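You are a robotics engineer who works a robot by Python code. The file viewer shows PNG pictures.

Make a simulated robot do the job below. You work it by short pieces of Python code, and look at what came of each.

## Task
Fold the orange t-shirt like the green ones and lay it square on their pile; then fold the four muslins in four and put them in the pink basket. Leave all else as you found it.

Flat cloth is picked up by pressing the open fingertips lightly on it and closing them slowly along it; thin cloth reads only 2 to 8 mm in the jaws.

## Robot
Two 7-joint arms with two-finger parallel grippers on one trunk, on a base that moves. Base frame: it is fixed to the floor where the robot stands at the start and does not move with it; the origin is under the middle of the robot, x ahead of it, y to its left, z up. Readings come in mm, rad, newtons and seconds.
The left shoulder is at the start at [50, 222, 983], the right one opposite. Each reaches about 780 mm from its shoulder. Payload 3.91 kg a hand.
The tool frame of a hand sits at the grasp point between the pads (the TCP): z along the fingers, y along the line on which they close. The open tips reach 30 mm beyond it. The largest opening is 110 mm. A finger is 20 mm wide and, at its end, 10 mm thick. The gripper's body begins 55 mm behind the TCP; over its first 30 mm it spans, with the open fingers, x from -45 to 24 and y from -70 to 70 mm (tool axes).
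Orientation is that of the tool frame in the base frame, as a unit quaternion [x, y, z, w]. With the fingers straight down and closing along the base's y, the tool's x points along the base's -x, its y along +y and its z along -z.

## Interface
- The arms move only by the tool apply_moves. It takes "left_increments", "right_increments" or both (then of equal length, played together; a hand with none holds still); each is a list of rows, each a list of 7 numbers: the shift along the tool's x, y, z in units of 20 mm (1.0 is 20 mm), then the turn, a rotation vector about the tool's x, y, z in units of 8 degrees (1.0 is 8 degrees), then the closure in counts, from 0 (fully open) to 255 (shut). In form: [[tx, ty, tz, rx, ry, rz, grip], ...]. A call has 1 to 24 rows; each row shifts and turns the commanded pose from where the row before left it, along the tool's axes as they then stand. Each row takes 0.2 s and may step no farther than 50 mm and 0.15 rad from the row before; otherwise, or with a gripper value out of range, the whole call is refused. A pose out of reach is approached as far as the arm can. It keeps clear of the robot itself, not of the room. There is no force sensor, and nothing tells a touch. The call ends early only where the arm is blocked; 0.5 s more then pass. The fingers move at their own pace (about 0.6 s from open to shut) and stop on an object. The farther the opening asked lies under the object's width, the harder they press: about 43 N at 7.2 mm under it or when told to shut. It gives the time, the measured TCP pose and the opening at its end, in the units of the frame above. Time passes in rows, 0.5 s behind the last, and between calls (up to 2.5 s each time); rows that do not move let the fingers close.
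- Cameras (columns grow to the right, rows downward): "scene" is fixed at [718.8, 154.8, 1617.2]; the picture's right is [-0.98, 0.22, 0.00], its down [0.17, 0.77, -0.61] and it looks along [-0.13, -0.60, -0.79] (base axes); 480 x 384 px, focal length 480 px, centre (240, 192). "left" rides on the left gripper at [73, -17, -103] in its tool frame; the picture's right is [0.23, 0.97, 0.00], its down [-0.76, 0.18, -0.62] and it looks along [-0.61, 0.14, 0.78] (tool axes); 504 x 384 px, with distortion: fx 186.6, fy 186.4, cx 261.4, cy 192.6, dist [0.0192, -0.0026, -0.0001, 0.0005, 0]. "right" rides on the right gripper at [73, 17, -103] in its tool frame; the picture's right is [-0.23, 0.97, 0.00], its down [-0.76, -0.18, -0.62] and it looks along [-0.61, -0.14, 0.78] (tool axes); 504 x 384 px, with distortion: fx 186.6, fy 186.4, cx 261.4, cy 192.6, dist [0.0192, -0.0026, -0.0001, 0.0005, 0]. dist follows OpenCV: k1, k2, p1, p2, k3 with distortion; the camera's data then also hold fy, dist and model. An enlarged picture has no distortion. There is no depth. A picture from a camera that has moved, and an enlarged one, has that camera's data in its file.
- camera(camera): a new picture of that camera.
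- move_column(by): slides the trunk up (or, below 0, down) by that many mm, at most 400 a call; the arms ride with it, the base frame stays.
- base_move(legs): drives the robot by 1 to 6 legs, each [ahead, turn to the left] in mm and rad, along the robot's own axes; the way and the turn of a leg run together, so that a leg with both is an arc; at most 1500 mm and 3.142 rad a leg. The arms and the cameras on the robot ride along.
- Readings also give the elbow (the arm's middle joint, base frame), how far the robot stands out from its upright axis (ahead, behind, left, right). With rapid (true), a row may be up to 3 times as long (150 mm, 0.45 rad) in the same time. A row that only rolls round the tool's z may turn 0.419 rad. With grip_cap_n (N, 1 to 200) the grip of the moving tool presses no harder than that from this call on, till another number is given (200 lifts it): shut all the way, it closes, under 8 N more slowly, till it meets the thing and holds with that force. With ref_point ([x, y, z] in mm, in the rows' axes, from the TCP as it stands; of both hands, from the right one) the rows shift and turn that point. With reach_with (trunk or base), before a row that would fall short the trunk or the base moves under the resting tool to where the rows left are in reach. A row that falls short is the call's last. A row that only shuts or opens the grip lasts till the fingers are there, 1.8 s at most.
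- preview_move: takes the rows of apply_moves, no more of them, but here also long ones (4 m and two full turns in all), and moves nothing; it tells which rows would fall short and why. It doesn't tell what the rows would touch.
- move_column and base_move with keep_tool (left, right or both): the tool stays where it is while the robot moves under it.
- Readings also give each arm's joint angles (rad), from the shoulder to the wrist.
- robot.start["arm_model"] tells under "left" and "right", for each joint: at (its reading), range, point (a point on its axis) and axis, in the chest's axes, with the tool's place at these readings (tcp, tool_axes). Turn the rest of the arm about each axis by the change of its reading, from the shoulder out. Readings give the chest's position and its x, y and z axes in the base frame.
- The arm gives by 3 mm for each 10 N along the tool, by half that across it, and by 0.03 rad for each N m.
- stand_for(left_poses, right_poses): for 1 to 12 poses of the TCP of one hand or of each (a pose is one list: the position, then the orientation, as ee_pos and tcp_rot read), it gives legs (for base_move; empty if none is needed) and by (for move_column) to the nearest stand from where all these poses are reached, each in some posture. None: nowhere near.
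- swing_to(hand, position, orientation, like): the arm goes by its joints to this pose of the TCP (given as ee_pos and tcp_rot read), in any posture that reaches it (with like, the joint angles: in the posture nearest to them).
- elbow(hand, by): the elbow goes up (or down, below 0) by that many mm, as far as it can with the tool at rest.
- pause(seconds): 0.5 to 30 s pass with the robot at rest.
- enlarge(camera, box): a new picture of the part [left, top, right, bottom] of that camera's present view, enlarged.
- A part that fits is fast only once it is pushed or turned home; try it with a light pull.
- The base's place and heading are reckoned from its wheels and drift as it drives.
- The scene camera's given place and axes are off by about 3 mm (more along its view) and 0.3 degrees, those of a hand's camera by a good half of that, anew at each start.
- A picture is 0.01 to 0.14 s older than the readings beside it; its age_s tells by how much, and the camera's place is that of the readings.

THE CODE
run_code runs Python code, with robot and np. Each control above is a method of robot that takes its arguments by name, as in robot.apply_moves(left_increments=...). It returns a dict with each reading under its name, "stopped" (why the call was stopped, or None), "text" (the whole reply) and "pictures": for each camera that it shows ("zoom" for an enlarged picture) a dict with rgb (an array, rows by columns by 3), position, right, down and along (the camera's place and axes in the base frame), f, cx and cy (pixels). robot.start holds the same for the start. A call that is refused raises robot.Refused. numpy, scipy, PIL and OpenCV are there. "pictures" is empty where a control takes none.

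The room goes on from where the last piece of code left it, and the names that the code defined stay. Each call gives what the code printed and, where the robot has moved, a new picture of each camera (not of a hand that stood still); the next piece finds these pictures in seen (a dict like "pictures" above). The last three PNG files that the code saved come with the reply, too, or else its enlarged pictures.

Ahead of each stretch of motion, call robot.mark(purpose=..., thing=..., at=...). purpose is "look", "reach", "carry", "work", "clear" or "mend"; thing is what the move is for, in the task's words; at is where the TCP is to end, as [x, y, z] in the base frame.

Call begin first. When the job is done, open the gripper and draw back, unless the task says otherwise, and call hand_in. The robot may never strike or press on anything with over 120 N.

Request:
begin()

```text
The code runs in /workdir/runs/start0.
t: 0.0
left_ee_pos: [399.9, -54.9, 987.6]
left_tcp_rot: [-0.001, 1.0, 0.0, 0.0]
left_grip_width: 110.0
left_joint angles: [1.85, 0.007, -1.257, 1.321, -1.363, 1.936, -1.744]
left_elbow: [335.0, 205.0, 1071.0]
right_ee_pos: [334.5, -447.6, 934.5]
right_tcp_rot: [0.0, 1.0, 0.0, 0.0]
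right_grip_width: 110.0
right_joint angles: [0.164, 1.934, 0.024, 1.827, 1.969, -1.66, 0.248]
right_elbow: [52.0, -500.0, 1091.0]
trunk travel left (down, up): [-225.0, 257.0]
robot x, y, heading: [-1.2, 1.1, 0.0]
stands out: [440.0, 290.0, 290.0, 570.0]
chest position: [-0.0, 0.0, 983.0]
chest axes: [[1.0, 0.0, 0.0], [0.0, 1.0, 0.0], [0.0, 0.0, 1.0]]
at 0 s; pictures: scene, right, left
```

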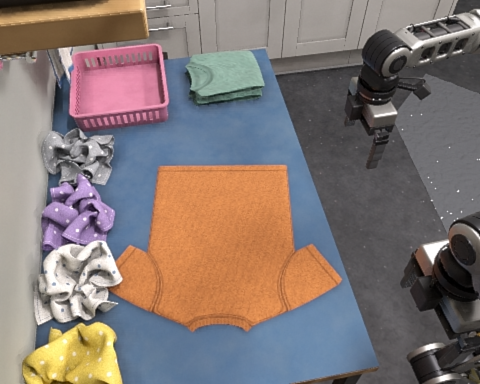

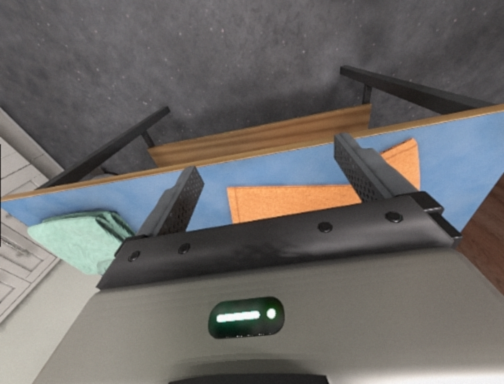

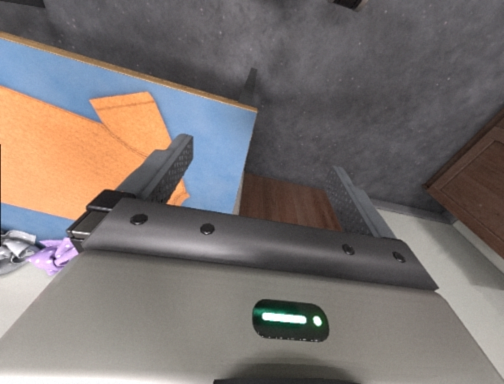

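```python
import json
from PIL import Image
s=robot.start
for k,v in s.items():
    if k not in('pictures',): print(k, v if k!='text' else '')
for k,p in s['pictures'].items():
    print(k,{a:(b if a!='rgb' else b.shape) for a,b in p.items()})
r=robot.enlarge(camera='scene',box=[0,0,240,192])
z=r['pictures']['zoom']; print({a:(b if a!='rgb' else b.shape) for a,b in z.items()})
r=robot.enlarge(camera='scene',box=[170,35,290,125])
r=robot.enlarge(camera='scene',box=[90,140,390,384])
```

```text
stopped None
text 
t 0.0
left_ee_pos [399.9, -54.9, 987.6]
left_tcp_rot [-0.001, 1.0, 0.0, 0.0]
left_grip_width 110.0
left_joint angles [1.85, 0.007, -1.257, 1.321, -1.363, 1.936, -1.744]
left_elbow [335.0, 205.0, 1071.0]
right_ee_pos [334.5, -447.6, 934.5]
right_tcp_rot [0.0, 1.0, 0.0, 0.0]
right_grip_width 110.0
right_joint angles [0.164, 1.934, 0.024, 1.827, 1.969, -1.66, 0.248]
right_elbow [52.0, -500.0, 1091.0]
trunk travel left (down, up) [-225.0, 257.0]
robot x, y, heading [-1.2, 1.1, 0.0]
stands out [440.0, 290.0, 290.0, 570.0]
chest position [-0.0, 0.0, 983.0]
chest axes [[1.0, 0.0, 0.0], [0.0, 1.0, 0.0], [0.0, 0.0, 1.0]]
arm_model {'left': {'at': [1.84935, 0.00663, -1.25646, 1.32139, -1.36275, 1.93627, -1.74289], 'range': [[-1.15192, 2.96706], [-0.40143, 2.56563], [-2.56563, 2.56563], [0.03491, 2.51327], [-2.86234, 2.86234], [-2.00713, 2.00713], [-3.00197, 3.00197]], 'point': [[50.0, 157.8, 0.0], [50.0, 222.2, 0.0], [135.8, 222.8, 24.5], [334.5, 205.2, 87.8], [368.4, 125.3, 124.6], [399.9, -54.9, 194.6], [399.9, -54.9, 139.6]], 'axis': [[0.0, -1.0, 0.0], [-0.275, 0.0, 0.9615], [-0.9614, -0.0067, -0.275], [0.2635, -0.3091, -0.9138], [-0.1609, 0.9199, -0.3576], [0.9851, 0.1722, -0.0002], [0.0002, 0.0002, 1.0]], 'slides': [False, False, False, False, False, False, False], 'tcp':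 [399.9, -54.9, 4.6], 'tool_axes': [[-1.0, -0.001, 0.0002], [-0.001, 1.0, -0.0002], [-0.0002, -0.0002, -1.0]]}, 'right': {'at': [0.16336, 1.93348, 0.02426, 1.82719, 1.96838, -1.66016, 0.24871], 'range': [[-1.15192, 2.96706], [-0.40143, 2.56563], [-2.56563, 2.56563], [0.03491, 2.51327], [-2.86234, 2.86234], [-2.00713, 2.00713], [-3.00197, 3.00197]], 'point': [[50.0, -157.8, 0.0], [50.0, -222.2, 0.0], [44.9, -305.7, 31.3], [52.5, -500.3, 107.9], [145.3, -495.7, 123.9], [334.3, -447.7, 141.5], [334.4, -447.6, 86.5]], 'axis': [[0.0, -1.0, 0.0], [-0.9867, 0.0, -0.1626], [-0.0577, -0.935, 0.35], [-0.1759, 0.3547, 0.9183], [0.9652, 0.2455, 0.0901], [0.2465, -0.9692, -0.0001], [0.0008, 0.0003, -1.0]], 'slides': [False, False, False, False, False, False, False], 'tcp': [334.5, -447.6, -48.5], 'tool_axes': [[-1.0, -0.0004, -0.0008], [-0.0004, 1.0, 0.0003], [0.0008, 0.0003, -1.0]]}}
scene {'position': array([ 718.8,  154.8, 1617.2]), 'right': array([-0.9761,  0.2174,  0.    ]), 'down': array([ 0.1715,  0.7701, -0.6144]), 'along': array([-0.1336, -0.5997, -0.789 ]), 'f': 480.4, 'cx': 240.0, 'cy': 192.0, 'age_s': 0.096, 'rgb': (384, 480, 3)}
right {'position': array([ 262.3, -430.8, 1038.3]), 'right': array([2.258e-01, 9.741e-01, 9.000e-04]), 'down': array([ 0.7619, -0.1773,  0.6229]), 'along': array([ 0.6071, -0.14  , -0.7822]), 'f': 186.6, 'cx': 261.4, 'cy': 192.6, 'fy': 186.4, 'dist': array([ 0.0192, -0.0026, -0.0001,  0.0005,  0.    ]), 'model': 'radial', 'age_s': 0.108, 'rgb': (384, 504, 3)}
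left {'position': array([ 326.9,  -72.2, 1090.6]), 'right': array([-2.290e-01,  9.734e-01,  7.000e-04]), 'down': array([0.7618, 0.1788, 0.6226]), 'along': array([ 0.6059,  0.1431, -0.7825]), 'f': 186.6, 'cx': 261.4, 'cy': 192.6, 'fy': 186.4, 'dist': array([ 0.0192, -0.0026, -0.0001,  0.0005,  0.    ]), 'model': 'radial', 'age_s': 0.107, 'rgb': (384, 504, 3)}
{'position': array([ 718.8,  154.8, 1617.2]), 'right': array([-0.9761,  0.2174,  0.    ]), 'down': array([ 0.1715,  0.7701, -0.6144]), 'along': array([-0.1336, -0.5997, -0.789 ]), 'f': 960.7, 'cx': 480.0, 'cy': 384.0, 'age_s': 0.096, 'rgb': (384, 480, 3)}
at 0 s; pictures: 002_zoom.png, 003_zoom.png, 004_zoom.png
```

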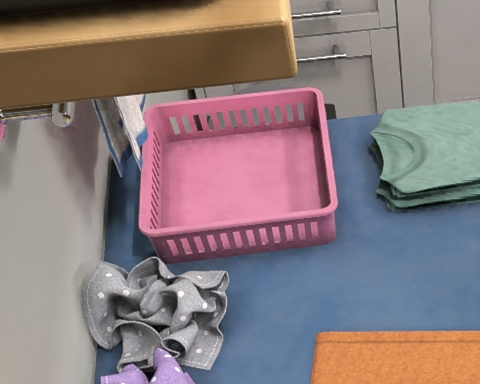

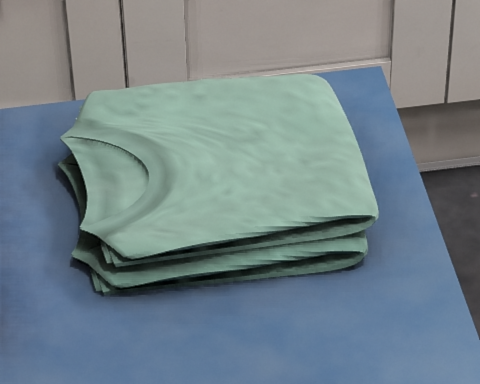

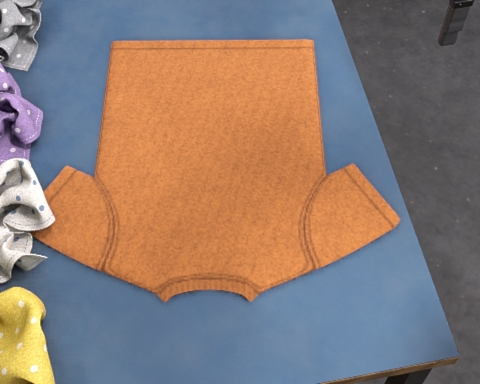

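```python
r=robot.enlarge(camera='scene',box=[0,110,160,250])
r=robot.enlarge(camera='scene',box=[0,230,170,384])
r=robot.enlarge(camera='right',box=[0,160,180,300])
print(r['pictures']['zoom'].keys())
```

```text
dict_keys(['position', 'right', 'down', 'along', 'f', 'cx', 'cy', 'age_s', 'rgb'])
at 0 s; pictures: 005_zoom.png, 006_zoom.png, 007_zoom.png
```

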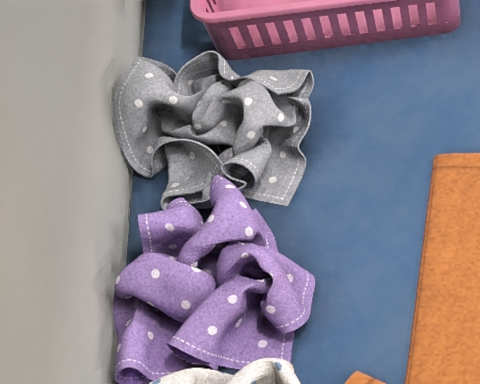

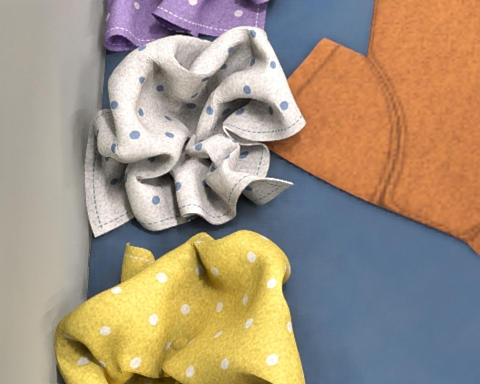

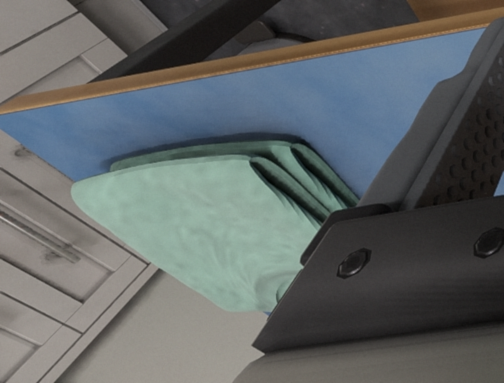

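```python
r=robot.enlarge(camera='scene',box=[178,55,238,110])
r=robot.enlarge(camera='scene',box=[215,65,275,115])
r=robot.enlarge(camera='left',box=[0,20,280,290])
```

```text
at 0 s; pictures: 008_zoom.png, 009_zoom.png, 010_zoom.png
```

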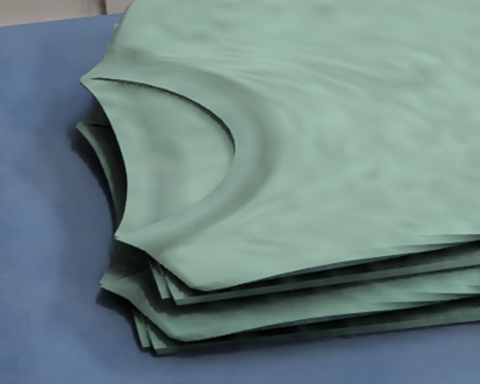

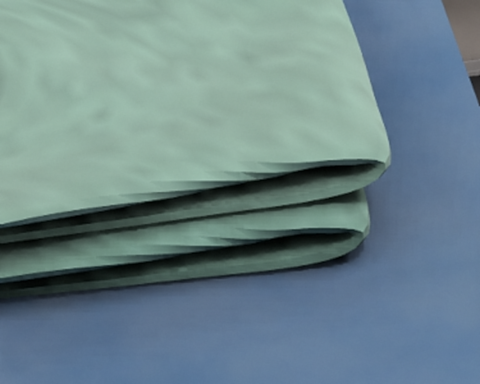

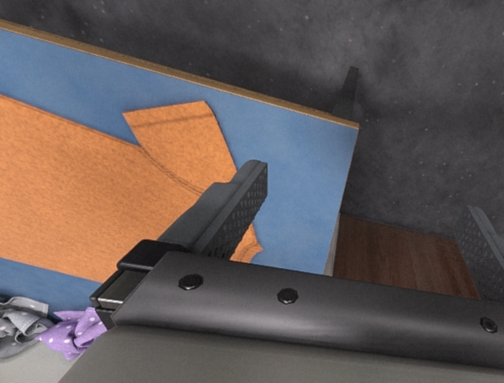

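```python
import cv2
from scipy.spatial.transform import Rotation as R
np.set_printoptions(precision=1,suppress=True,linewidth=160)
def ray(p,u,v):
    if 'dist' in p and p['dist'] is not None:
        K=np.array([[p['f'],0,p['cx']],[0,p.get('fy',p['f']),p['cy']],[0,0,1.]])
        x,y=cv2.undistortPoints(np.array([[[u,v]]],float),K,np.array(p['dist'],float))[0,0]
    else:
        x,y=(u-p['cx'])/p['f'],(v-p['cy'])/p['f']
    d=np.array(p['along'])+x*np.array(p['right'])+y*np.array(p['down'])
    return np.array(p['position'],float),d/np.linalg.norm(d)
def onz(p,u,v,z):
    o,d=ray(p,u,v); return o+d*(z-o[2])/d[2]
def tri(*obs):
    A=np.zeros((3,3));b=np.zeros(3);rs=[ray(*o) for o in obs]
    for o,d in rs:
        M=np.eye(3)-np.outer(d,d);A+=M;b+=M@o
    x=np.linalg.solve(A,b)
    return x,[round(float(np.linalg.norm(np.cross(x-o,d))),1) for o,d in rs]
def proj(p,X):
    X=np.atleast_2d(np.array(X,float))-np.array(p['position'])
    c=np.stack([X@np.array(p['right']),X@np.array(p['down']),X@np.array(p['along'])],-1)
    x=c[:,0]/c[:,2];y=c[:,1]/c[:,2]
    if 'dist' in p and p['dist'] is not None:
        k1,k2,p1,p2,k3=p['dist'];r2=x*x+y*y;g=1+k1*r2+k2*r2*r2+k3*r2**3
        x,y=x*g+2*p1*x*y+p2*(r2+2*x*x),y*g+p1*(r2+2*y*y)+2*p2*x*y
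    return np.stack([x*p['f']+p['cx'],y*p.get('fy',p['f'])+p['cy']],-1)
P0=robot.start['pictures']
S,L,Rr=P0['scene'],P0['left'],P0['right']
print('table corner',tri((S,378,369),(L,257,110)))
print('sleeve a',tri((S,342,280),(L,150,92),(Rr,415,138)))
print('sleeve b',tri((S,313,244),(L,89,100)))
print('hem',tri((S,287,165),(Rr,227,187)))
print('table far',tri((S,265,48),(Rr,1,201)))
def big(p,box,k,name):
    im=Image.fromarray(p['rgb']).crop(box); im=im.resize((im.width*k,im.height*k),Image.LANCZOS); im.save(name)
big(S,(0,0,480,384),3,'a.png')
```

```text
table corner (array([417.2, -60.6, 746.8]), [2.1, 2.1])
sleeve a (array([ 425.6, -231. ,  763.7]), [4.3, 3.8, 0.8])
sleeve b (array([ 458.3, -322.2,  767.3]), [2.8, 2.8])
hem (array([ 449. , -541.2,  766.7]), [4.0, 4.0])
table far (array([  387.6, -1001.7,   754. ]), [8.0, 8.0])
at 0 s; pictures: a.png
```

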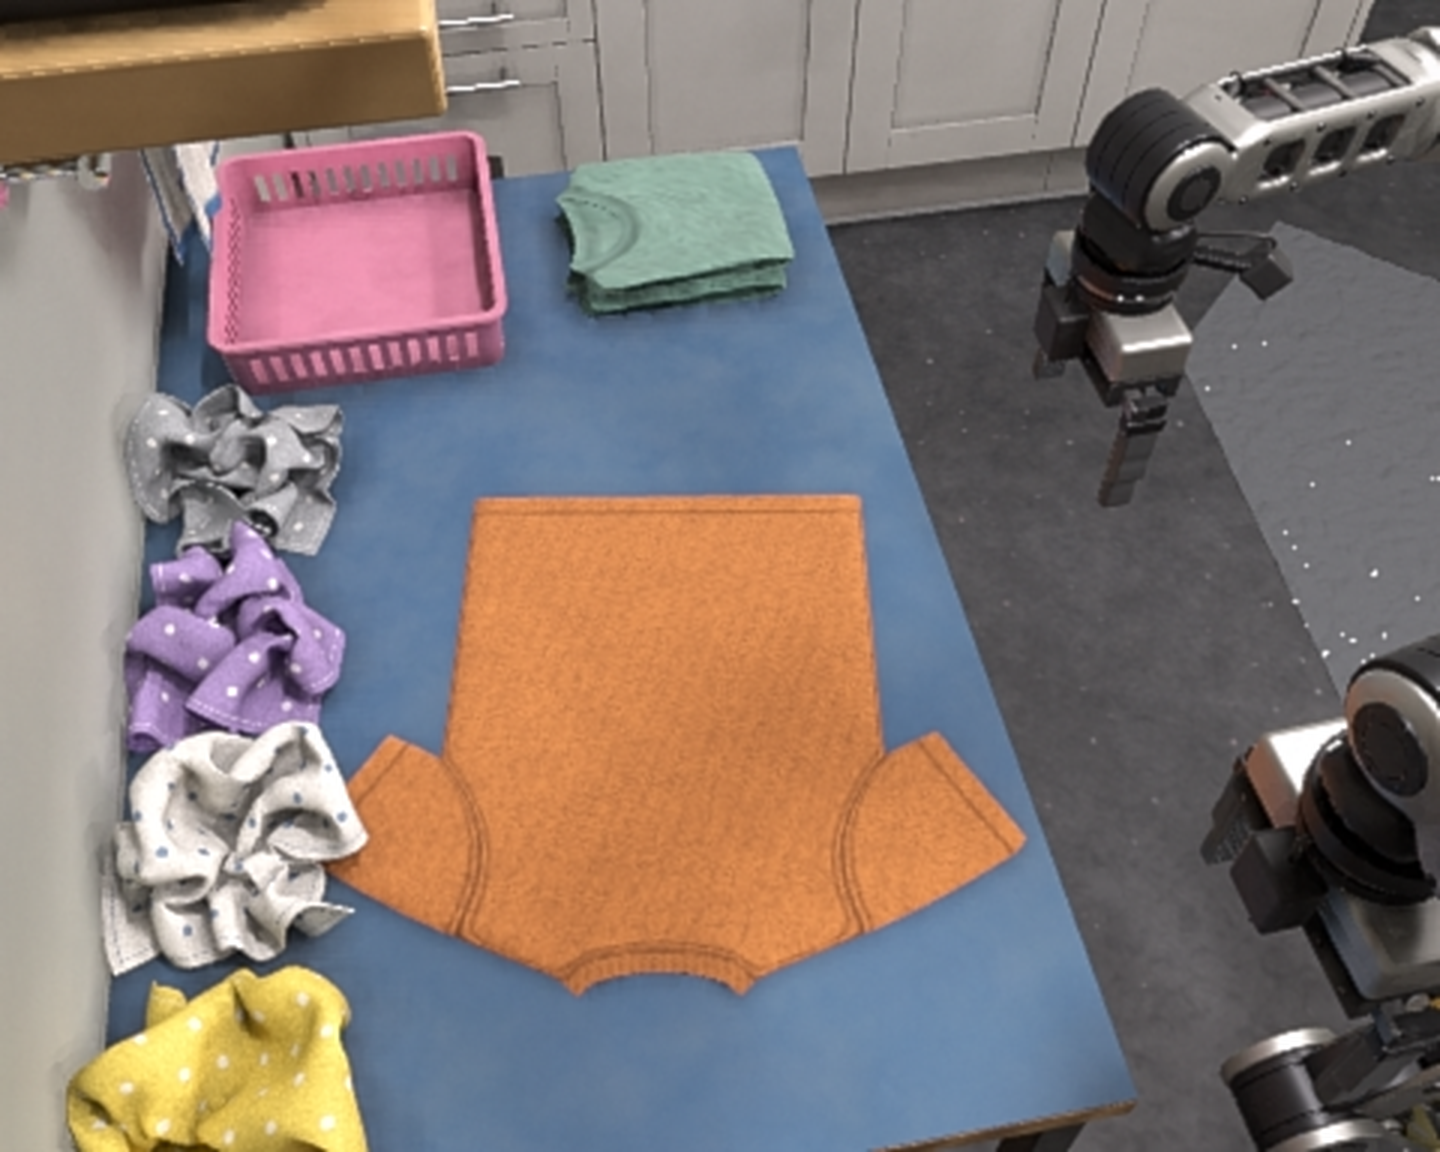

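```python
from PIL import ImageDraw
def tiles(cam='scene',box=None,k=3):
    W,H=(480,384) if cam=='scene' else (504,384)
    if box is None: box=[0,0,W,H]
    w,h=W/k,H/k
    out=[]
    nx=max(1,int(np.ceil((box[2]-box[0])/(w-4))));ny=max(1,int(np.ceil((box[3]-box[1])/(h-4))))
    for x0 in np.linspace(box[0],max(box[0],box[2]-w),nx):
        for y0 in np.linspace(box[1],max(box[1],box[3]-h),ny):
            x0=min(int(round(x0)),int(W-w));y0=min(int(round(y0)),int(H-h))
            out.append(robot.enlarge(camera=cam,box=[x0,y0,int(x0+w),int(y0+h)])['pictures']['zoom'])
    return out
def top(ps,z,xr=(360,1080),yr=(-1080,120),s=1.0,name='top.png',grid=50,pts=None):
    # view: up = +x, left = +y
    if isinstance(ps,dict): ps=[ps]
    xs=np.arange(xr[1],xr[0],-1/s);ys=np.arange(yr[1],yr[0],-1/s)
    Y,X=np.meshgrid(ys,xs);Pw=np.stack([X.ravel(),Y.ravel(),np.full(X.size,z)],-1)
    out=np.zeros(X.shape+(3,),np.uint8)
    for p in ps:
        uv=proj(p,Pw).reshape(X.shape+(2,)).astype(np.float32)
        h,w=p['rgb'].shape[:2]
        dep=((Pw-np.array(p['position']))@np.array(p['along'])).reshape(X.shape)
        m=(uv[...,0]>=0.5)&(uv[...,0]<=w-0.5)&(uv[...,1]>=0.5)&(uv[...,1]<=h-0.5)&(dep>10)
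        im=cv2.remap(np.ascontiguousarray(p['rgb']),uv[...,0]-0.5,uv[...,1]-0.5,cv2.INTER_CUBIC,borderMode=cv2.BORDER_REPLICATE)
        out[m]=im[m]
    raw=out.copy()
    im=Image.fromarray(out);d=ImageDraw.Draw(im,'RGBA')
    if grid:
        for x in range(int(np.ceil(xr[0]/grid)*grid),int(xr[1]),grid):
            v=(xr[1]-x)*s;d.line([(0,v),(im.width,v)],fill=(255,255,255,70 if x%100==0 else 35));d.text((2,v-11),str(x),fill=(255,255,0,255))
        for y in range(int(np.ceil(yr[0]/grid)*grid),int(yr[1]),grid):
            u=(yr[1]-y)*s;d.line([(u,0),(u,im.height)],fill=(255,255,255,70 if y%100==0 else 35));d.text((u+2,2),str(y),fill=(255,255,0,255))
    if pts is not None:
        for q in pts:
            u,v=(yr[1]-q[1])*s,(xr[1]-q[0])*s;d.ellipse([u-3,v-3,u+3,v+3],outline=(255,0,0,255))
    im.save(name);return raw
T0=tiles('scene',k=3)
_=top(T0,760,s=1.25)
```

```text
at 0 s; pictures: top.png
```

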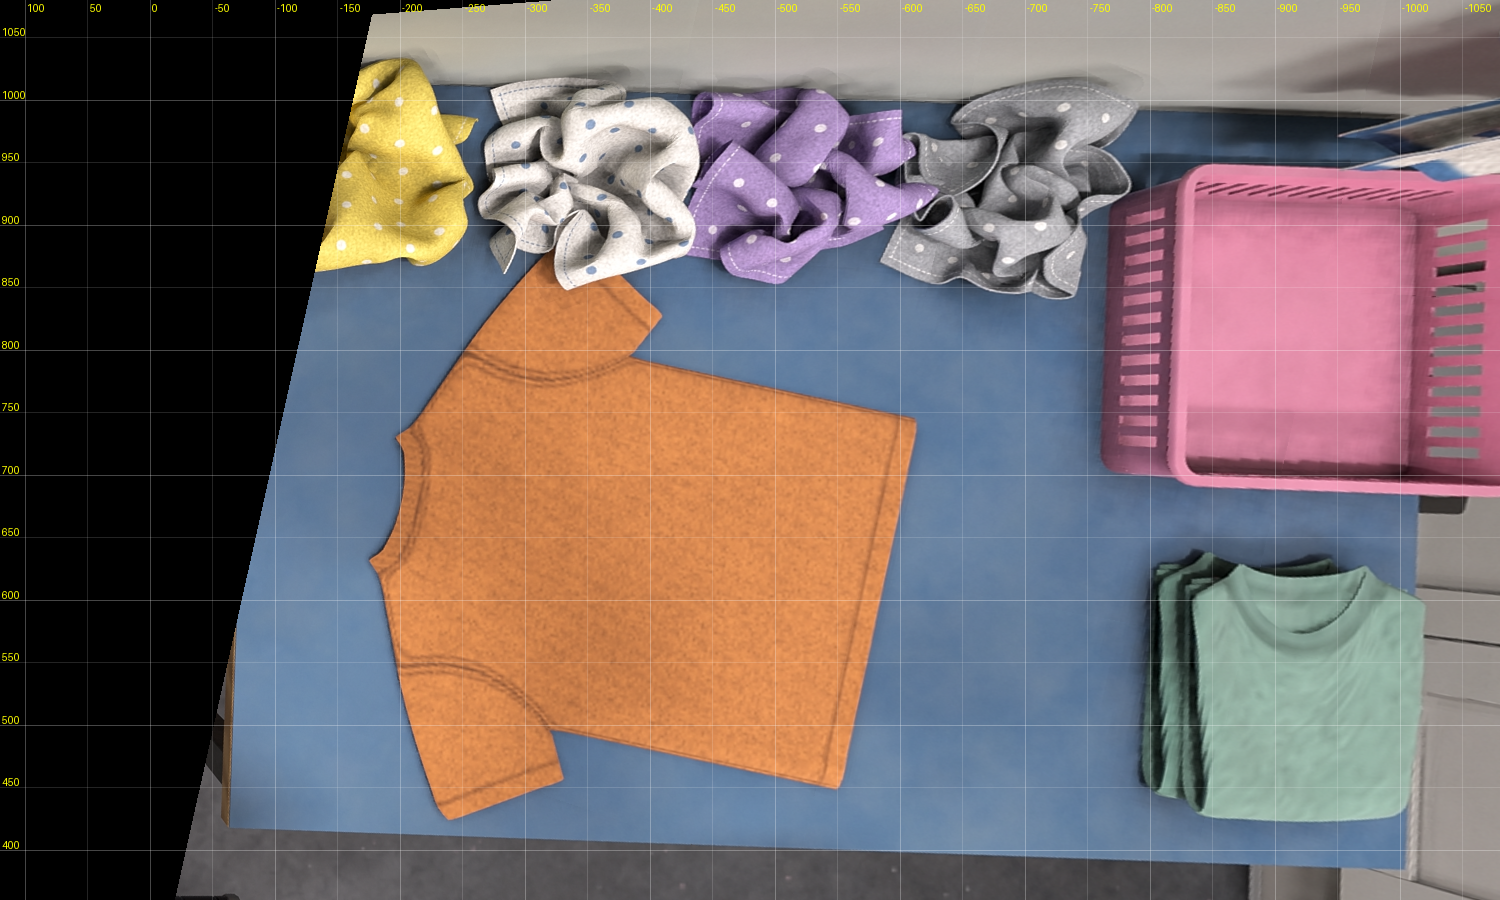

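```python
TL=tiles('left',box=[0,20,280,290],k=3)
TR=tiles('right',box=[0,120,504,290],k=3)
a=top(T0,760,xr=(380,800),yr=(-1050,-30),s=1.3,name='a.png')
b=top(TL,760,xr=(380,800),yr=(-1050,-30),s=1.3,name='b.png')
c=top(TR,760,xr=(380,800),yr=(-1050,-30),s=1.3,name='c.png')
```

```text
at 0 s; pictures: a.png, b.png, c.png
```

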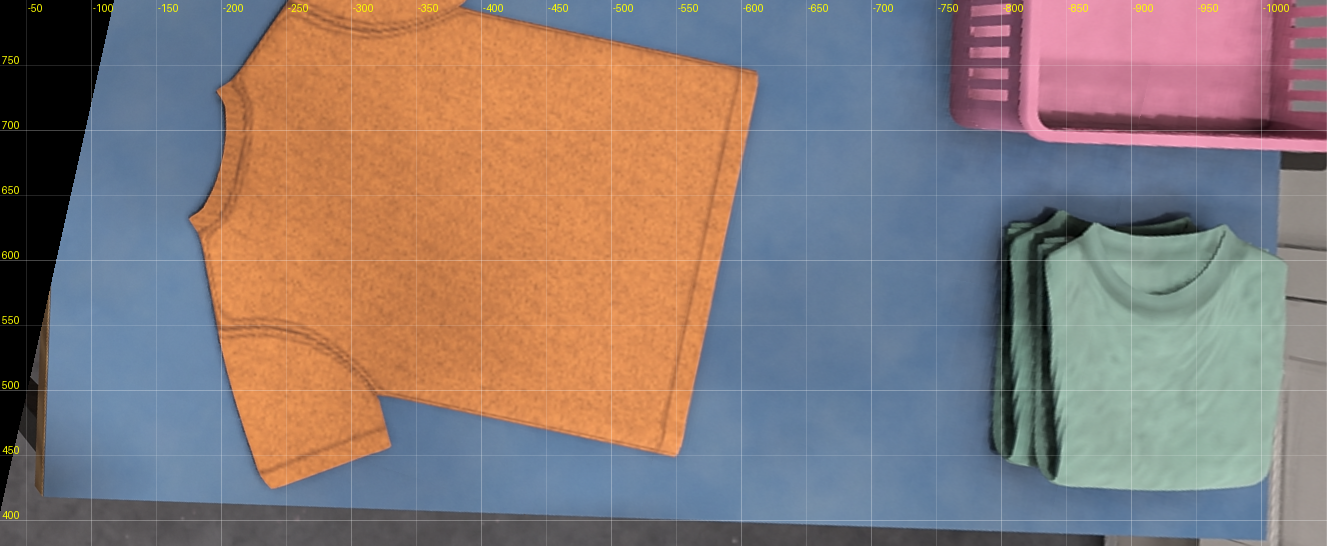

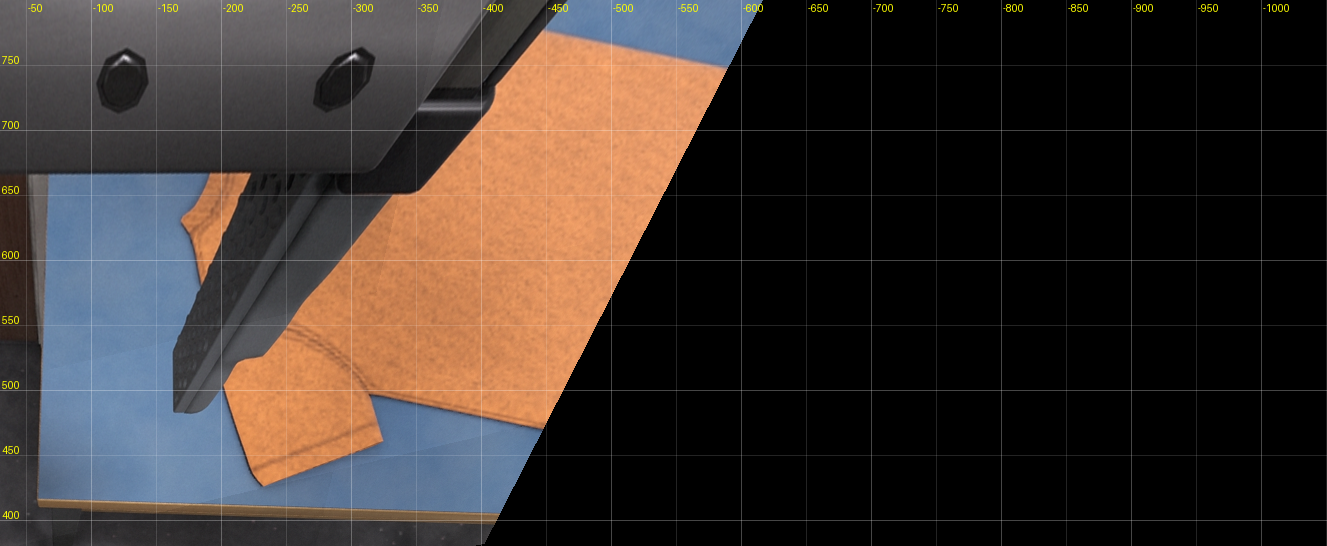

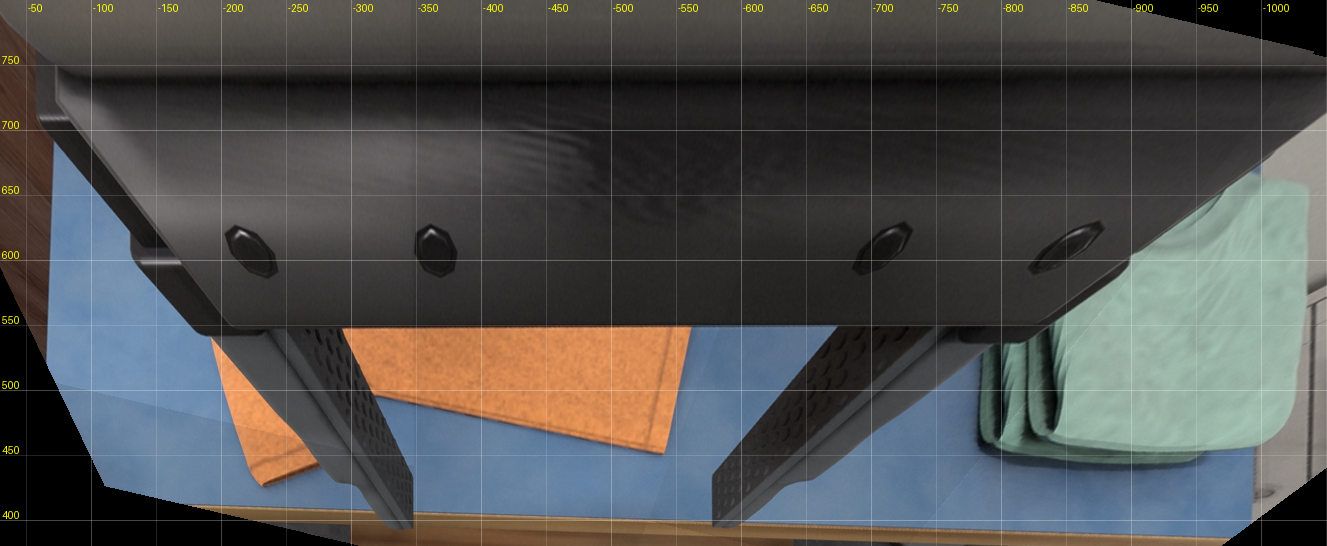

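```python
print('feet',onz(Rr,343,68,0),onz(Rr,167,110,0),onz(L,254,70,0))
for z in (100,150,200,250,300): print(z,onz(Rr,150,149,z),onz(Rr,370,104,z))
print('left top',onz(L,345,5,0),onz(L,345,5,300))
print('wood',onz(L,245,175,0),onz(L,340,190,0),onz(L,428,186,0),onz(L,504,110,0))
def quat(Rm): return R.from_matrix(Rm).as_quat().tolist()
R0=np.diag([-1.,1,-1])
def ori(yaw=0,tilt=0,tdir=None,roll=0):
    # yaw about base z of the closing line (0: along y); tilt: fingers lean toward heading tdir (default: yaw)
    if tdir is None: tdir=yaw
    a=np.radians(tdir);ax=np.array([np.sin(a),-np.cos(a),0])
    return R.from_rotvec(ax*np.radians(tilt)).as_matrix()@R.from_euler('z',yaw,degrees=True).as_matrix()@R0
print(ori(0,30))
for x,t in((800,0),(850,30),(900,45),(950,45)):
    r=robot.stand_for(left_poses=[[x,-300,790]+quat(ori(0,t))],right_poses=[[x,-600,790]+quat(ori(0,t))])
    print(x,t,r['text'])
r=robot.enlarge(camera='right',box=[100,0,440,200])
r=robot.enlarge(camera='left',box=[220,0,504,260])
r=robot.enlarge(camera='scene',box=[260,0,480,384])
```

```text
feet [437.3 -84.5   0. ] [ 418.2 -972.6    0. ] [435.  -83.3   0. ]
100 [  562.  -1115.3   100. ] [593.    9.4 100. ]
150 [  546.  -1078.9   150. ] [575.4 -14.1 150. ]
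200 [  530.  -1042.4   200. ] [557.7 -37.5 200. ]
250 [  514.1 -1005.9   250. ] [540.1 -61.  250. ]
300 [ 498.1 -969.4  300. ] [522.5 -84.4 300. ]
left top [134.4 235.3   0. ] [187.3 150.7 300. ]
wood [1045.2  -19.5    0. ] [1015.4  684.9    0. ] [ 839.7 1276.     0. ] [ 314.3 1274.9    0. ]
[[-0.9  0.   0.5]
 [ 0.   1.   0. ]
 [-0.5  0.  -0.9]]
800 0 legs: None
by: None
850 30 legs: None
by: None
900 45 legs: None
by: None
950 45 legs: None
by: None
at 0 s; pictures: scene, 045_zoom.png, 046_zoom.png, 047_zoom.png
```

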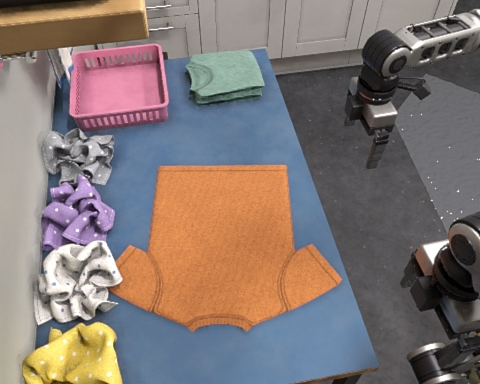

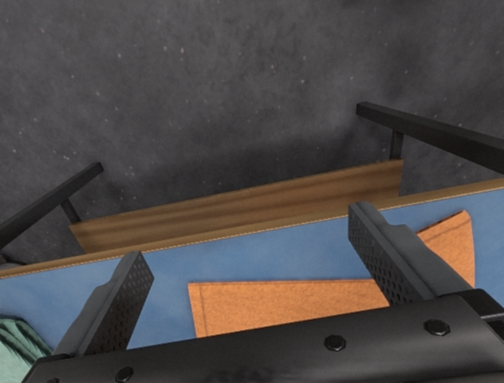

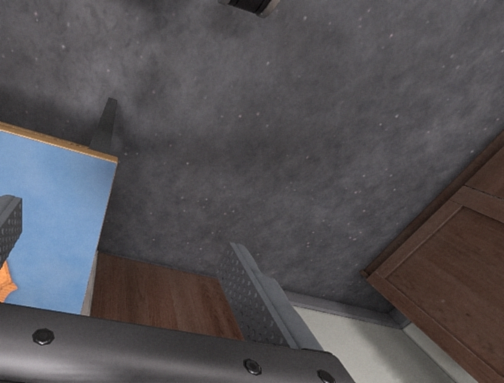

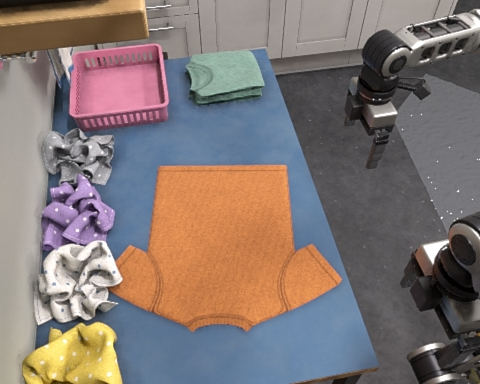

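```python
AM=robot.start['arm_model']
def fk(h,q,full=False):
    m=AM[h];Rm=np.eye(3);t=np.zeros(3);pts=[];axs=[]
    for i in range(7):
        p=np.array(m['point'][i]);a=np.array(m['axis'][i]);a=a/np.linalg.norm(a)
        pts.append(Rm@p+t);axs.append(Rm@a)
        Ri=R.from_rotvec(a*(q[i]-m['at'][i])).as_matrix()
        t=t+Rm@(p-Ri@p);Rm=Rm@Ri
    P=Rm@np.array(m['tcp'])+t;Ro=Rm@np.array(m['tool_axes']).T
    return (P,Ro,np.array(pts),np.array(axs)) if full else (P,Ro)
for h in('left','right'):
    P,Ro,pts,axs=fk(h,AM[h]['at'],True)
    print(h,np.linalg.norm(pts[3]-pts[1]),np.linalg.norm(pts[5]-pts[3]),np.linalg.norm(P-pts[5]))
    q=np.array(AM[h]['at']);q[3]=0.035;P,Ro,pts,axs=fk(h,q,True);print(np.linalg.norm(pts[5]-pts[1]))
for x,t in((500,0),(600,0),(650,0),(700,0),(750,0),(750,30),(800,30),(800,45),(850,45),(900,60)):
    r=robot.stand_for(left_poses=[[x,-300,790]+quat(ori(0,t))],right_poses=[[x,-600,790]+quat(ori(0,t))])
    r2=robot.stand_for(right_poses=[[x,-400,790]+quat(ori(0,t))])
    print(x,t,r['text'].replace('\n',' '),'|',r2['text'].replace('\n',' '))
```

```text
left 298.22489835692795 288.6787314645816 190.0
586.1481105887195
right 298.3090176310465 288.62945102674473 190.00013157890183
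586.1829670128044
500 0 legs: [[0.0, -1.326], [309.2, 0.0], [0.0, 1.326]] by: 0.0 | legs: [[0.0, -1.571], [75.0, 0.0], [0.0, 1.571]] by: 0.0
600 0 legs: [[0.0, -1.107], [335.4, 0.0], [0.0, 1.107]] by: 0.0 | legs: [[75.0, 0.0], [0.0, 0.262]] by: 0.0
650 0 legs: [[0.0, -1.19], [403.9, 0.0], [0.0, 1.19]] by: 0.0 | legs: [[0.0, -1.107], [167.7, 0.0], [0.0, 1.368]] by: 0.0
700 0 legs: [[0.0, -1.25], [474.3, 0.0], [0.0, 1.25]] by: 0.0 | legs: [[0.0, -1.107], [335.4, 0.0], [0.0, 1.368]] by: 0.0
750 0 legs: [[0.0, -1.25], [474.3, 0.0], [0.0, 1.25]] by: 0.0 | legs: [[0.0, -1.107], [335.4, 0.0], [0.0, 1.63]] by: 0.0
750 30 legs: [[0.0, -1.25], [474.3, 0.0], [0.0, 1.25]] by: 0.0 | legs: [[0.0, -0.785], [106.1, 0.0], [0.0, 1.309]] by: 0.0
800 30 legs: [[0.0, -1.25], [474.3, 0.0], [0.0, 1.25]] by: 0.0 | legs: [[0.0, -1.107], [335.4, 0.0], [0.0, 1.368]] by: 0.0
800 45 legs: [[0.0, -1.25], [474.3, 0.0], [0.0, 1.25]] by: 0.0 | legs: [[0.0, -0.785], [106.1, 0.0], [0.0, 1.309]] by: 0.0
850 45 legs: [[0.0, -1.25], [474.3, 0.0], [0.0, 1.25]] by: 0.0 | legs: [[0.0, -1.107], [335.4, 0.0], [0.0, 1.368]] by: 0.0
900 60 legs: [[0.0, -1.25], [474.3, 0.0], [0.0, 1.25]] by: -100.0 | legs: [[0.0, -1.107], [335.4, 0.0], [0.0, 1.63]] by: 0.0
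at 0 s; pictures: scene
```

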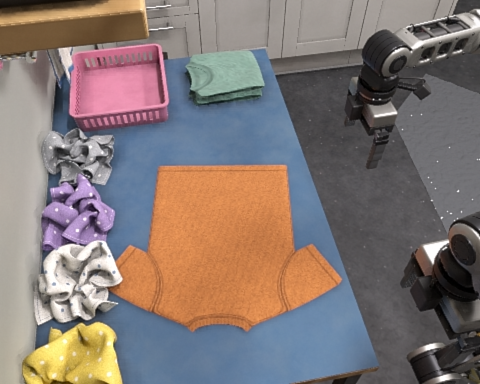

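```python
print('cabinet foot',onz(S,280,74,0),onz(S,350,67,0),onz(S,420,50,0))
print('rug',onz(S,425,74,0),onz(S,397,128,0),onz(S,445,225,0))
r=robot.enlarge(camera='scene',box=[0,0,160,128])
r=robot.enlarge(camera='scene',box=[320,0,480,128])
r=robot.enlarge(camera='scene',box=[320,200,480,384])
```

```text
cabinet foot [   67.4 -1798.6     0. ] [ -313.8 -1773.9     0. ] [ -745.7 -1831.1     0. ]
rug [ -679.2 -1632.3     0. ] [ -368.5 -1288.8     0. ] [-328.6 -728.6    0. ]
at 0 s; pictures: 070_zoom.png, 071_zoom.png, 072_zoom.png
```

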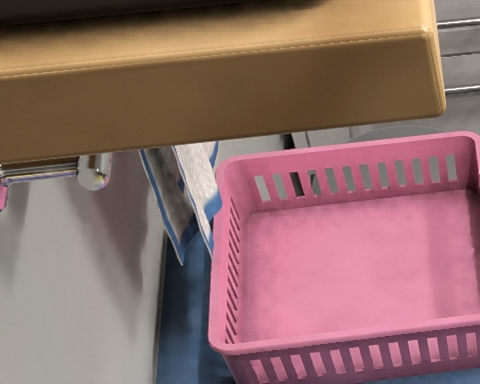

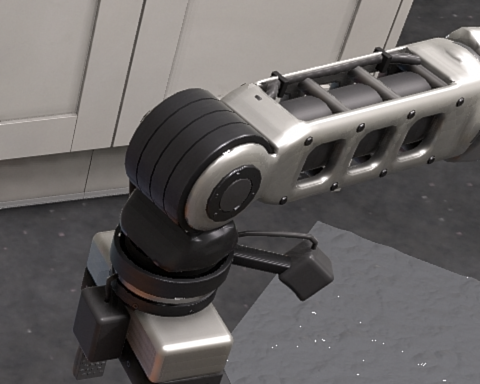

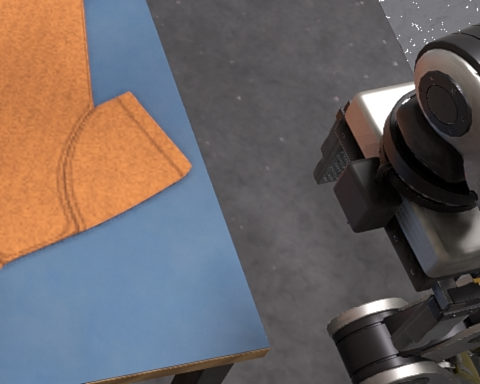

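```python
robot.mark(purpose='reach',thing='orange t-shirt',at=[520,-555,988])
a=np.arctan2(-490,130)
r=robot.base_move(legs=[[0,a],[float(np.hypot(490,130)),0],[0,-a-0.034]])
print(r['text'])
```

```text
t: 9.4
left_ee_pos: [542.2, -556.0, 987.4]
left_tcp_rot: [0.008, 1.0, 0.0, 0.0]
left_grip_width: 110.0
left_joint angles: [1.848, 0.007, -1.257, 1.319, -1.363, 1.936, -1.744]
left_elbow: [481.0, -295.0, 1071.0]
right_ee_pos: [470.5, -947.2, 934.4]
right_tcp_rot: [0.008, 1.0, 0.0, 0.0]
right_grip_width: 110.0
right_joint angles: [0.159, 1.934, 0.028, 1.827, 1.969, -1.66, 0.25]
right_elbow: [188.0, -995.0, 1091.0]
trunk travel left (down, up): [-225.0, 257.0]
robot x, y, heading: [143.7, -492.3, -0.013]
stands out: [440.0, 290.0, 290.0, 570.0]
chest position: [142.9, -494.5, 983.0]
chest axes: [[0.9999, -0.0161, 0.0001], [0.0161, 0.9999, 0.0002], [-0.0001, -0.0002, 1.0]]
at 9 s; pictures: scene, right, left
```

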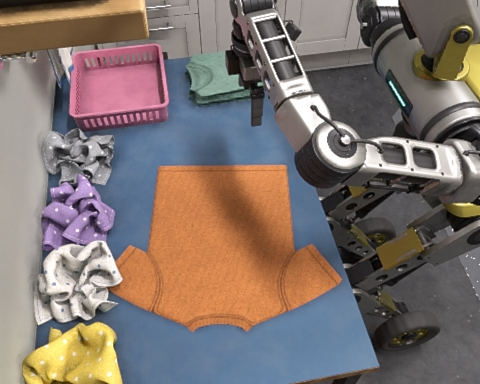

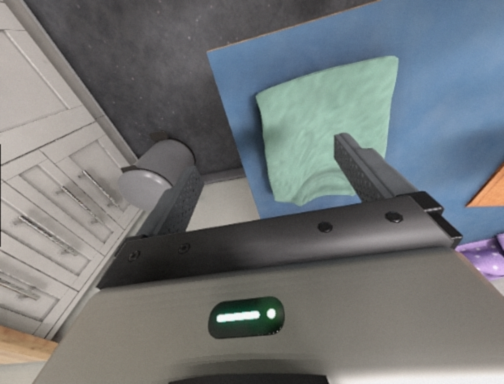

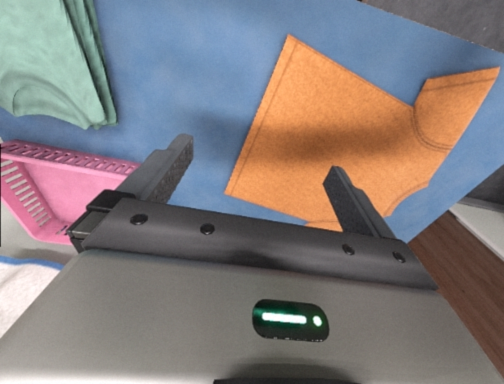

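```python
st=r
T1=tiles('scene',k=3)
TL1=tiles('left',box=[0,0,504,300],k=3)
TR1=tiles('right',box=[0,0,504,384],k=3)
L1,R1,S1=seen['left'],seen['right'],seen['scene']
def mosaic(ts,p,k,name,box=None):
    H,W=p['rgb'].shape[:2];out=np.zeros((H*k,W*k,3),np.uint8)
    for t in ts:
        x0=int(round(p['cx']*k-t['cx']));y0=int(round(p['cy']*k-t['cy']))
        h,w=t['rgb'].shape[:2]
        x1,y1=min(W*k,x0+w),min(H*k,y0+h)
        out[max(y0,0):y1,max(x0,0):x1]=t['rgb'][max(0,-y0):y1-y0,max(0,-x0):x1-x0]
    im=Image.fromarray(out)
    if box: im=im.crop([b*k for b in box])
    im.save(name);return out
_=mosaic(T1,S1,3,'a.png')
b=top(TL1,760,xr=(380,950),yr=(-1050,-30),s=1.3,name='b.png')
c=top(TR1,795,xr=(380,700),yr=(-1080,-700),s=2.5,name='c.png')
```

```text
at 9 s; pictures: a.png, b.png, c.png
```

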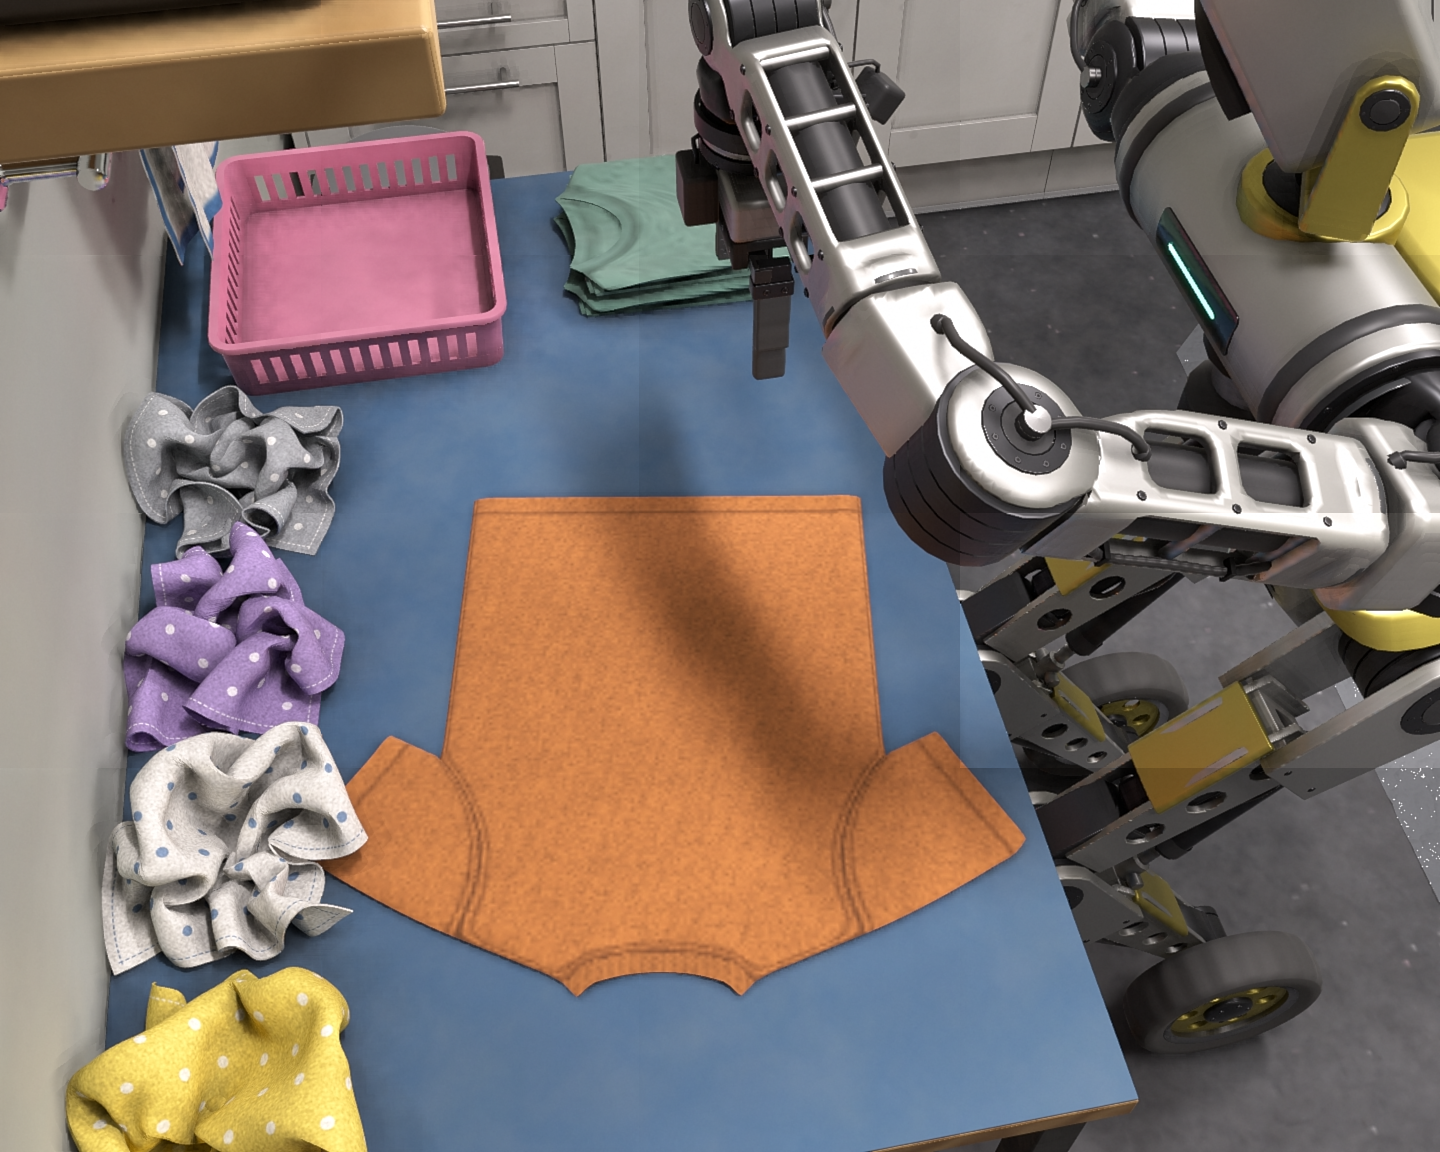

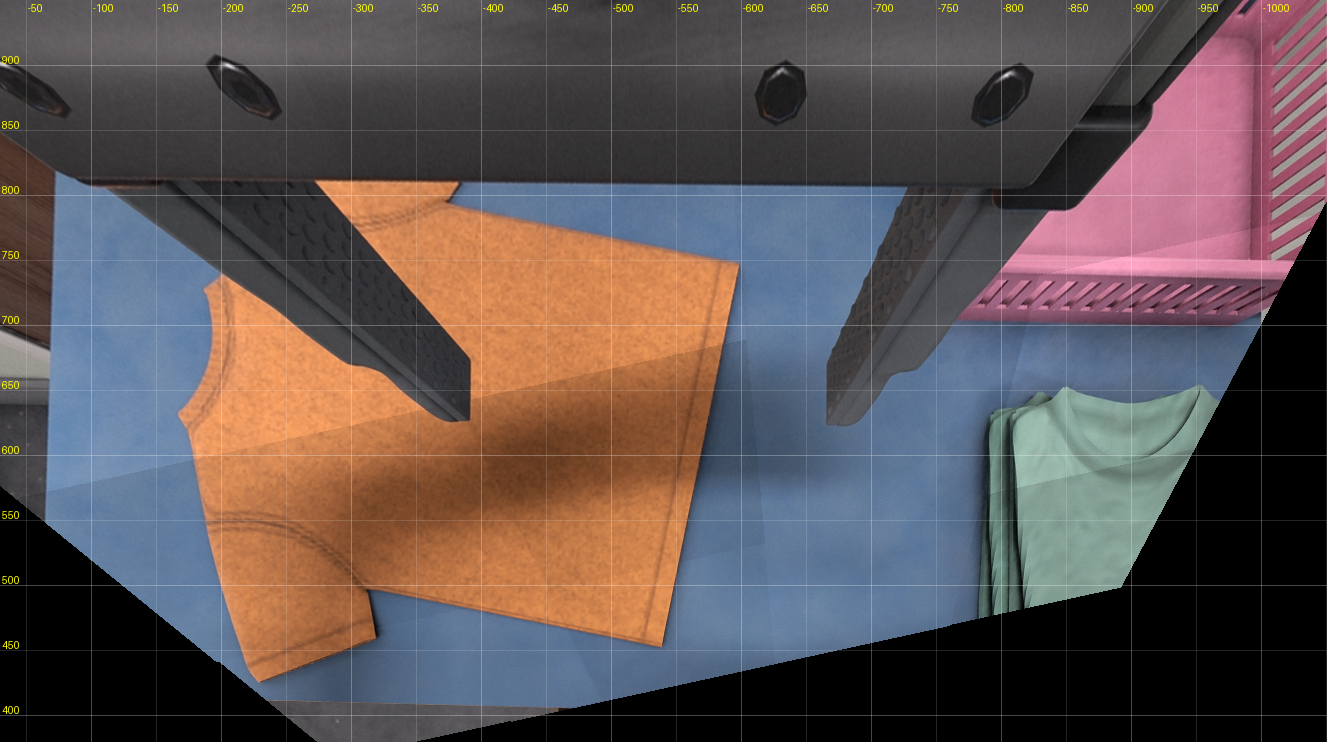

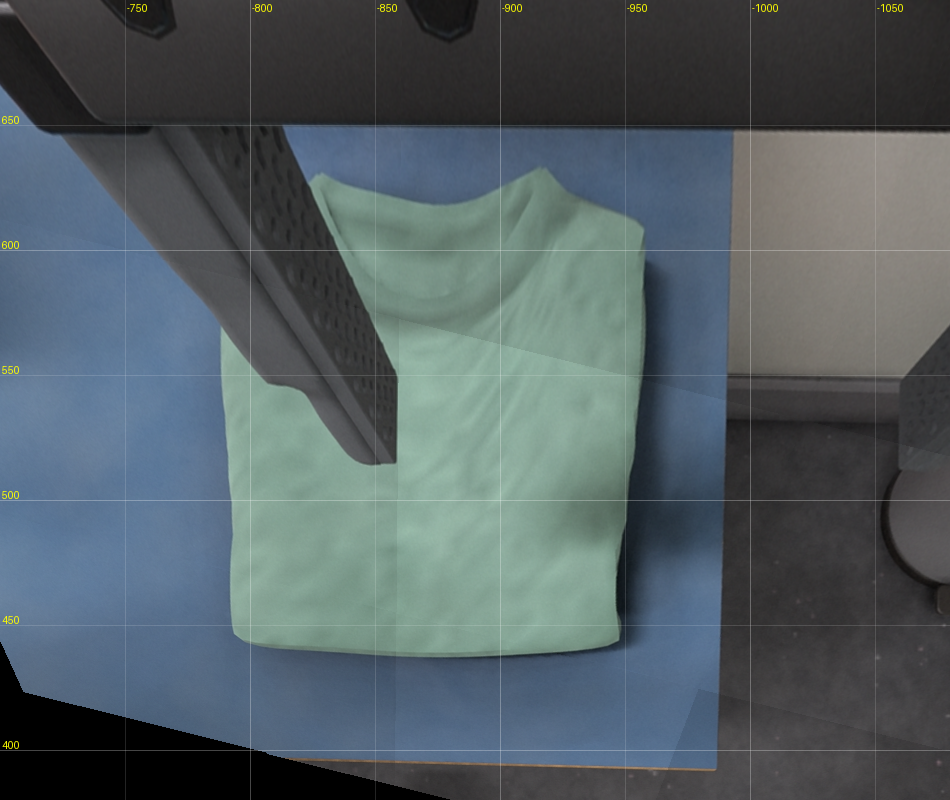

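```python
from scipy.optimize import least_squares
Sp=np.array([(449.5,-551),(744,-612),(424,-238),(457,-330),(632,-175),(730,-196),(497,-321),(794,-384)],float)
Lp=np.array([(452,-539),(747,-598),(426,-228),(460,-319),(632,-167),(728,-187),(497,-312),(792,-373)],float)
uvS=proj(S,np.c_[Sp,np.full(len(Sp),760)])
tip=np.array([542.2+1.0,-556+64,957.4]);uvt=np.array([768.5,379])/3
print(proj(S,tip),uvt)
def corr(p,c):
    q=dict(p);Rc=R.from_rotvec(c[:3]).as_matrix()
    for k in('right','down','along'): q[k]=Rc@np.array(p[k])
    q['position']=np.array(p['position'])+c[3:6];return q
def res(c):
    q=corr(S,c)
    e=(proj(q,np.c_[Lp,np.full(len(Lp),760)])-uvS).ravel()/0.7
    e2=(proj(q,tip)[0]-uvt)/0.7
    return np.r_[e,e2,c[:3]/0.007,c[3:6]/5]
o=least_squares(res,np.zeros(6));CS=o.x;print(np.degrees(CS[:3])*10,CS[3:],o.fun)
Sc=corr(S,CS)
def ony(p,u,v,y):
    o,d=ray(p,u,v); return o+d*(y-o[1])/d[1]
for y in(-330,-360,-390): print(y,'knee',ony(Sc,1030/3,805/3,y),'shin',ony(Sc,1062/3,880/3,y),'thigh top',ony(Sc,1135/3,745/3,y))
print('wheel',onz(Sc,1228/3,1012/3,100),onz(Sc,1128/3,718/3,100))
print('chest',ony(Sc,1190/3,280/3,-494))
for t in (500,600,700,800,900):
    o,d=ray(Sc,147,38);o2,d2=ray(Sc,146,9);p=o+d*t;print(t,p,ony(Sc,146,9,p[1]))
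for x in (800,850,900,950):
  for t in (0,30):
    r=robot.stand_for(left_poses=[[x,-300,790]+quat(ori(0,t))],right_poses=[[x,-700,790]+quat(ori(0,t))])
    print(x,t,r['text'].replace('\n',' '))
```

```text
[[255.9 128.7]] [256.2 126.3]
[4.3 0.4 2.1] [-1.1  1.6 -0. ] [ 0.1  0.4 -1.2  0.6 -0.4  1.3 -0.8  1.4 -0.3 -0.4  1.2 -0.3  0.6 -0.2  1.4 -0.1 -0.7 -2.3  1.1  0.1  0.5 -0.2  0.3 -0. ]
-330 knee [ 356.9 -330.   599.2] shin [ 297.5 -330.   438. ] thigh top [ 284.5 -330.   665.8]
-360 knee [ 334.6 -360.   536.5] shin [ 271.6 -360.   365.2] thigh top [ 257.7 -360.   607.1]
-390 knee [ 312.4 -390.   473.7] shin [ 245.7 -390.   292.5] thigh top [ 231.  -390.   548.4]
wheel [  57.  -285.3  100. ] [  20.4 -657.3  100. ]
chest [ 256.3 -494.   982.1]
500 [ 719.2 -257.6 1336.9] [ 715.5 -257.6 1367.4]
600 [ 719.5 -340.4 1280.8] [ 715.1 -340.4 1317.4]
700 [ 719.8 -423.2 1224.7] [ 714.7 -423.2 1267.5]
800 [ 720.1 -506.  1168.7] [ 714.2 -506.  1217.5]
900 [ 720.4 -588.8 1112.6] [ 713.8 -588.8 1167.6]
800 0 legs: None by: None
800 30 legs: [] by: 0.0
850 0 legs: None by: None
850 30 legs: None by: None
900 0 legs: None by: None
900 30 legs: None by: None
950 0 legs: None by: None
950 30 legs: None by: None
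at 9 s; pictures: scene
```

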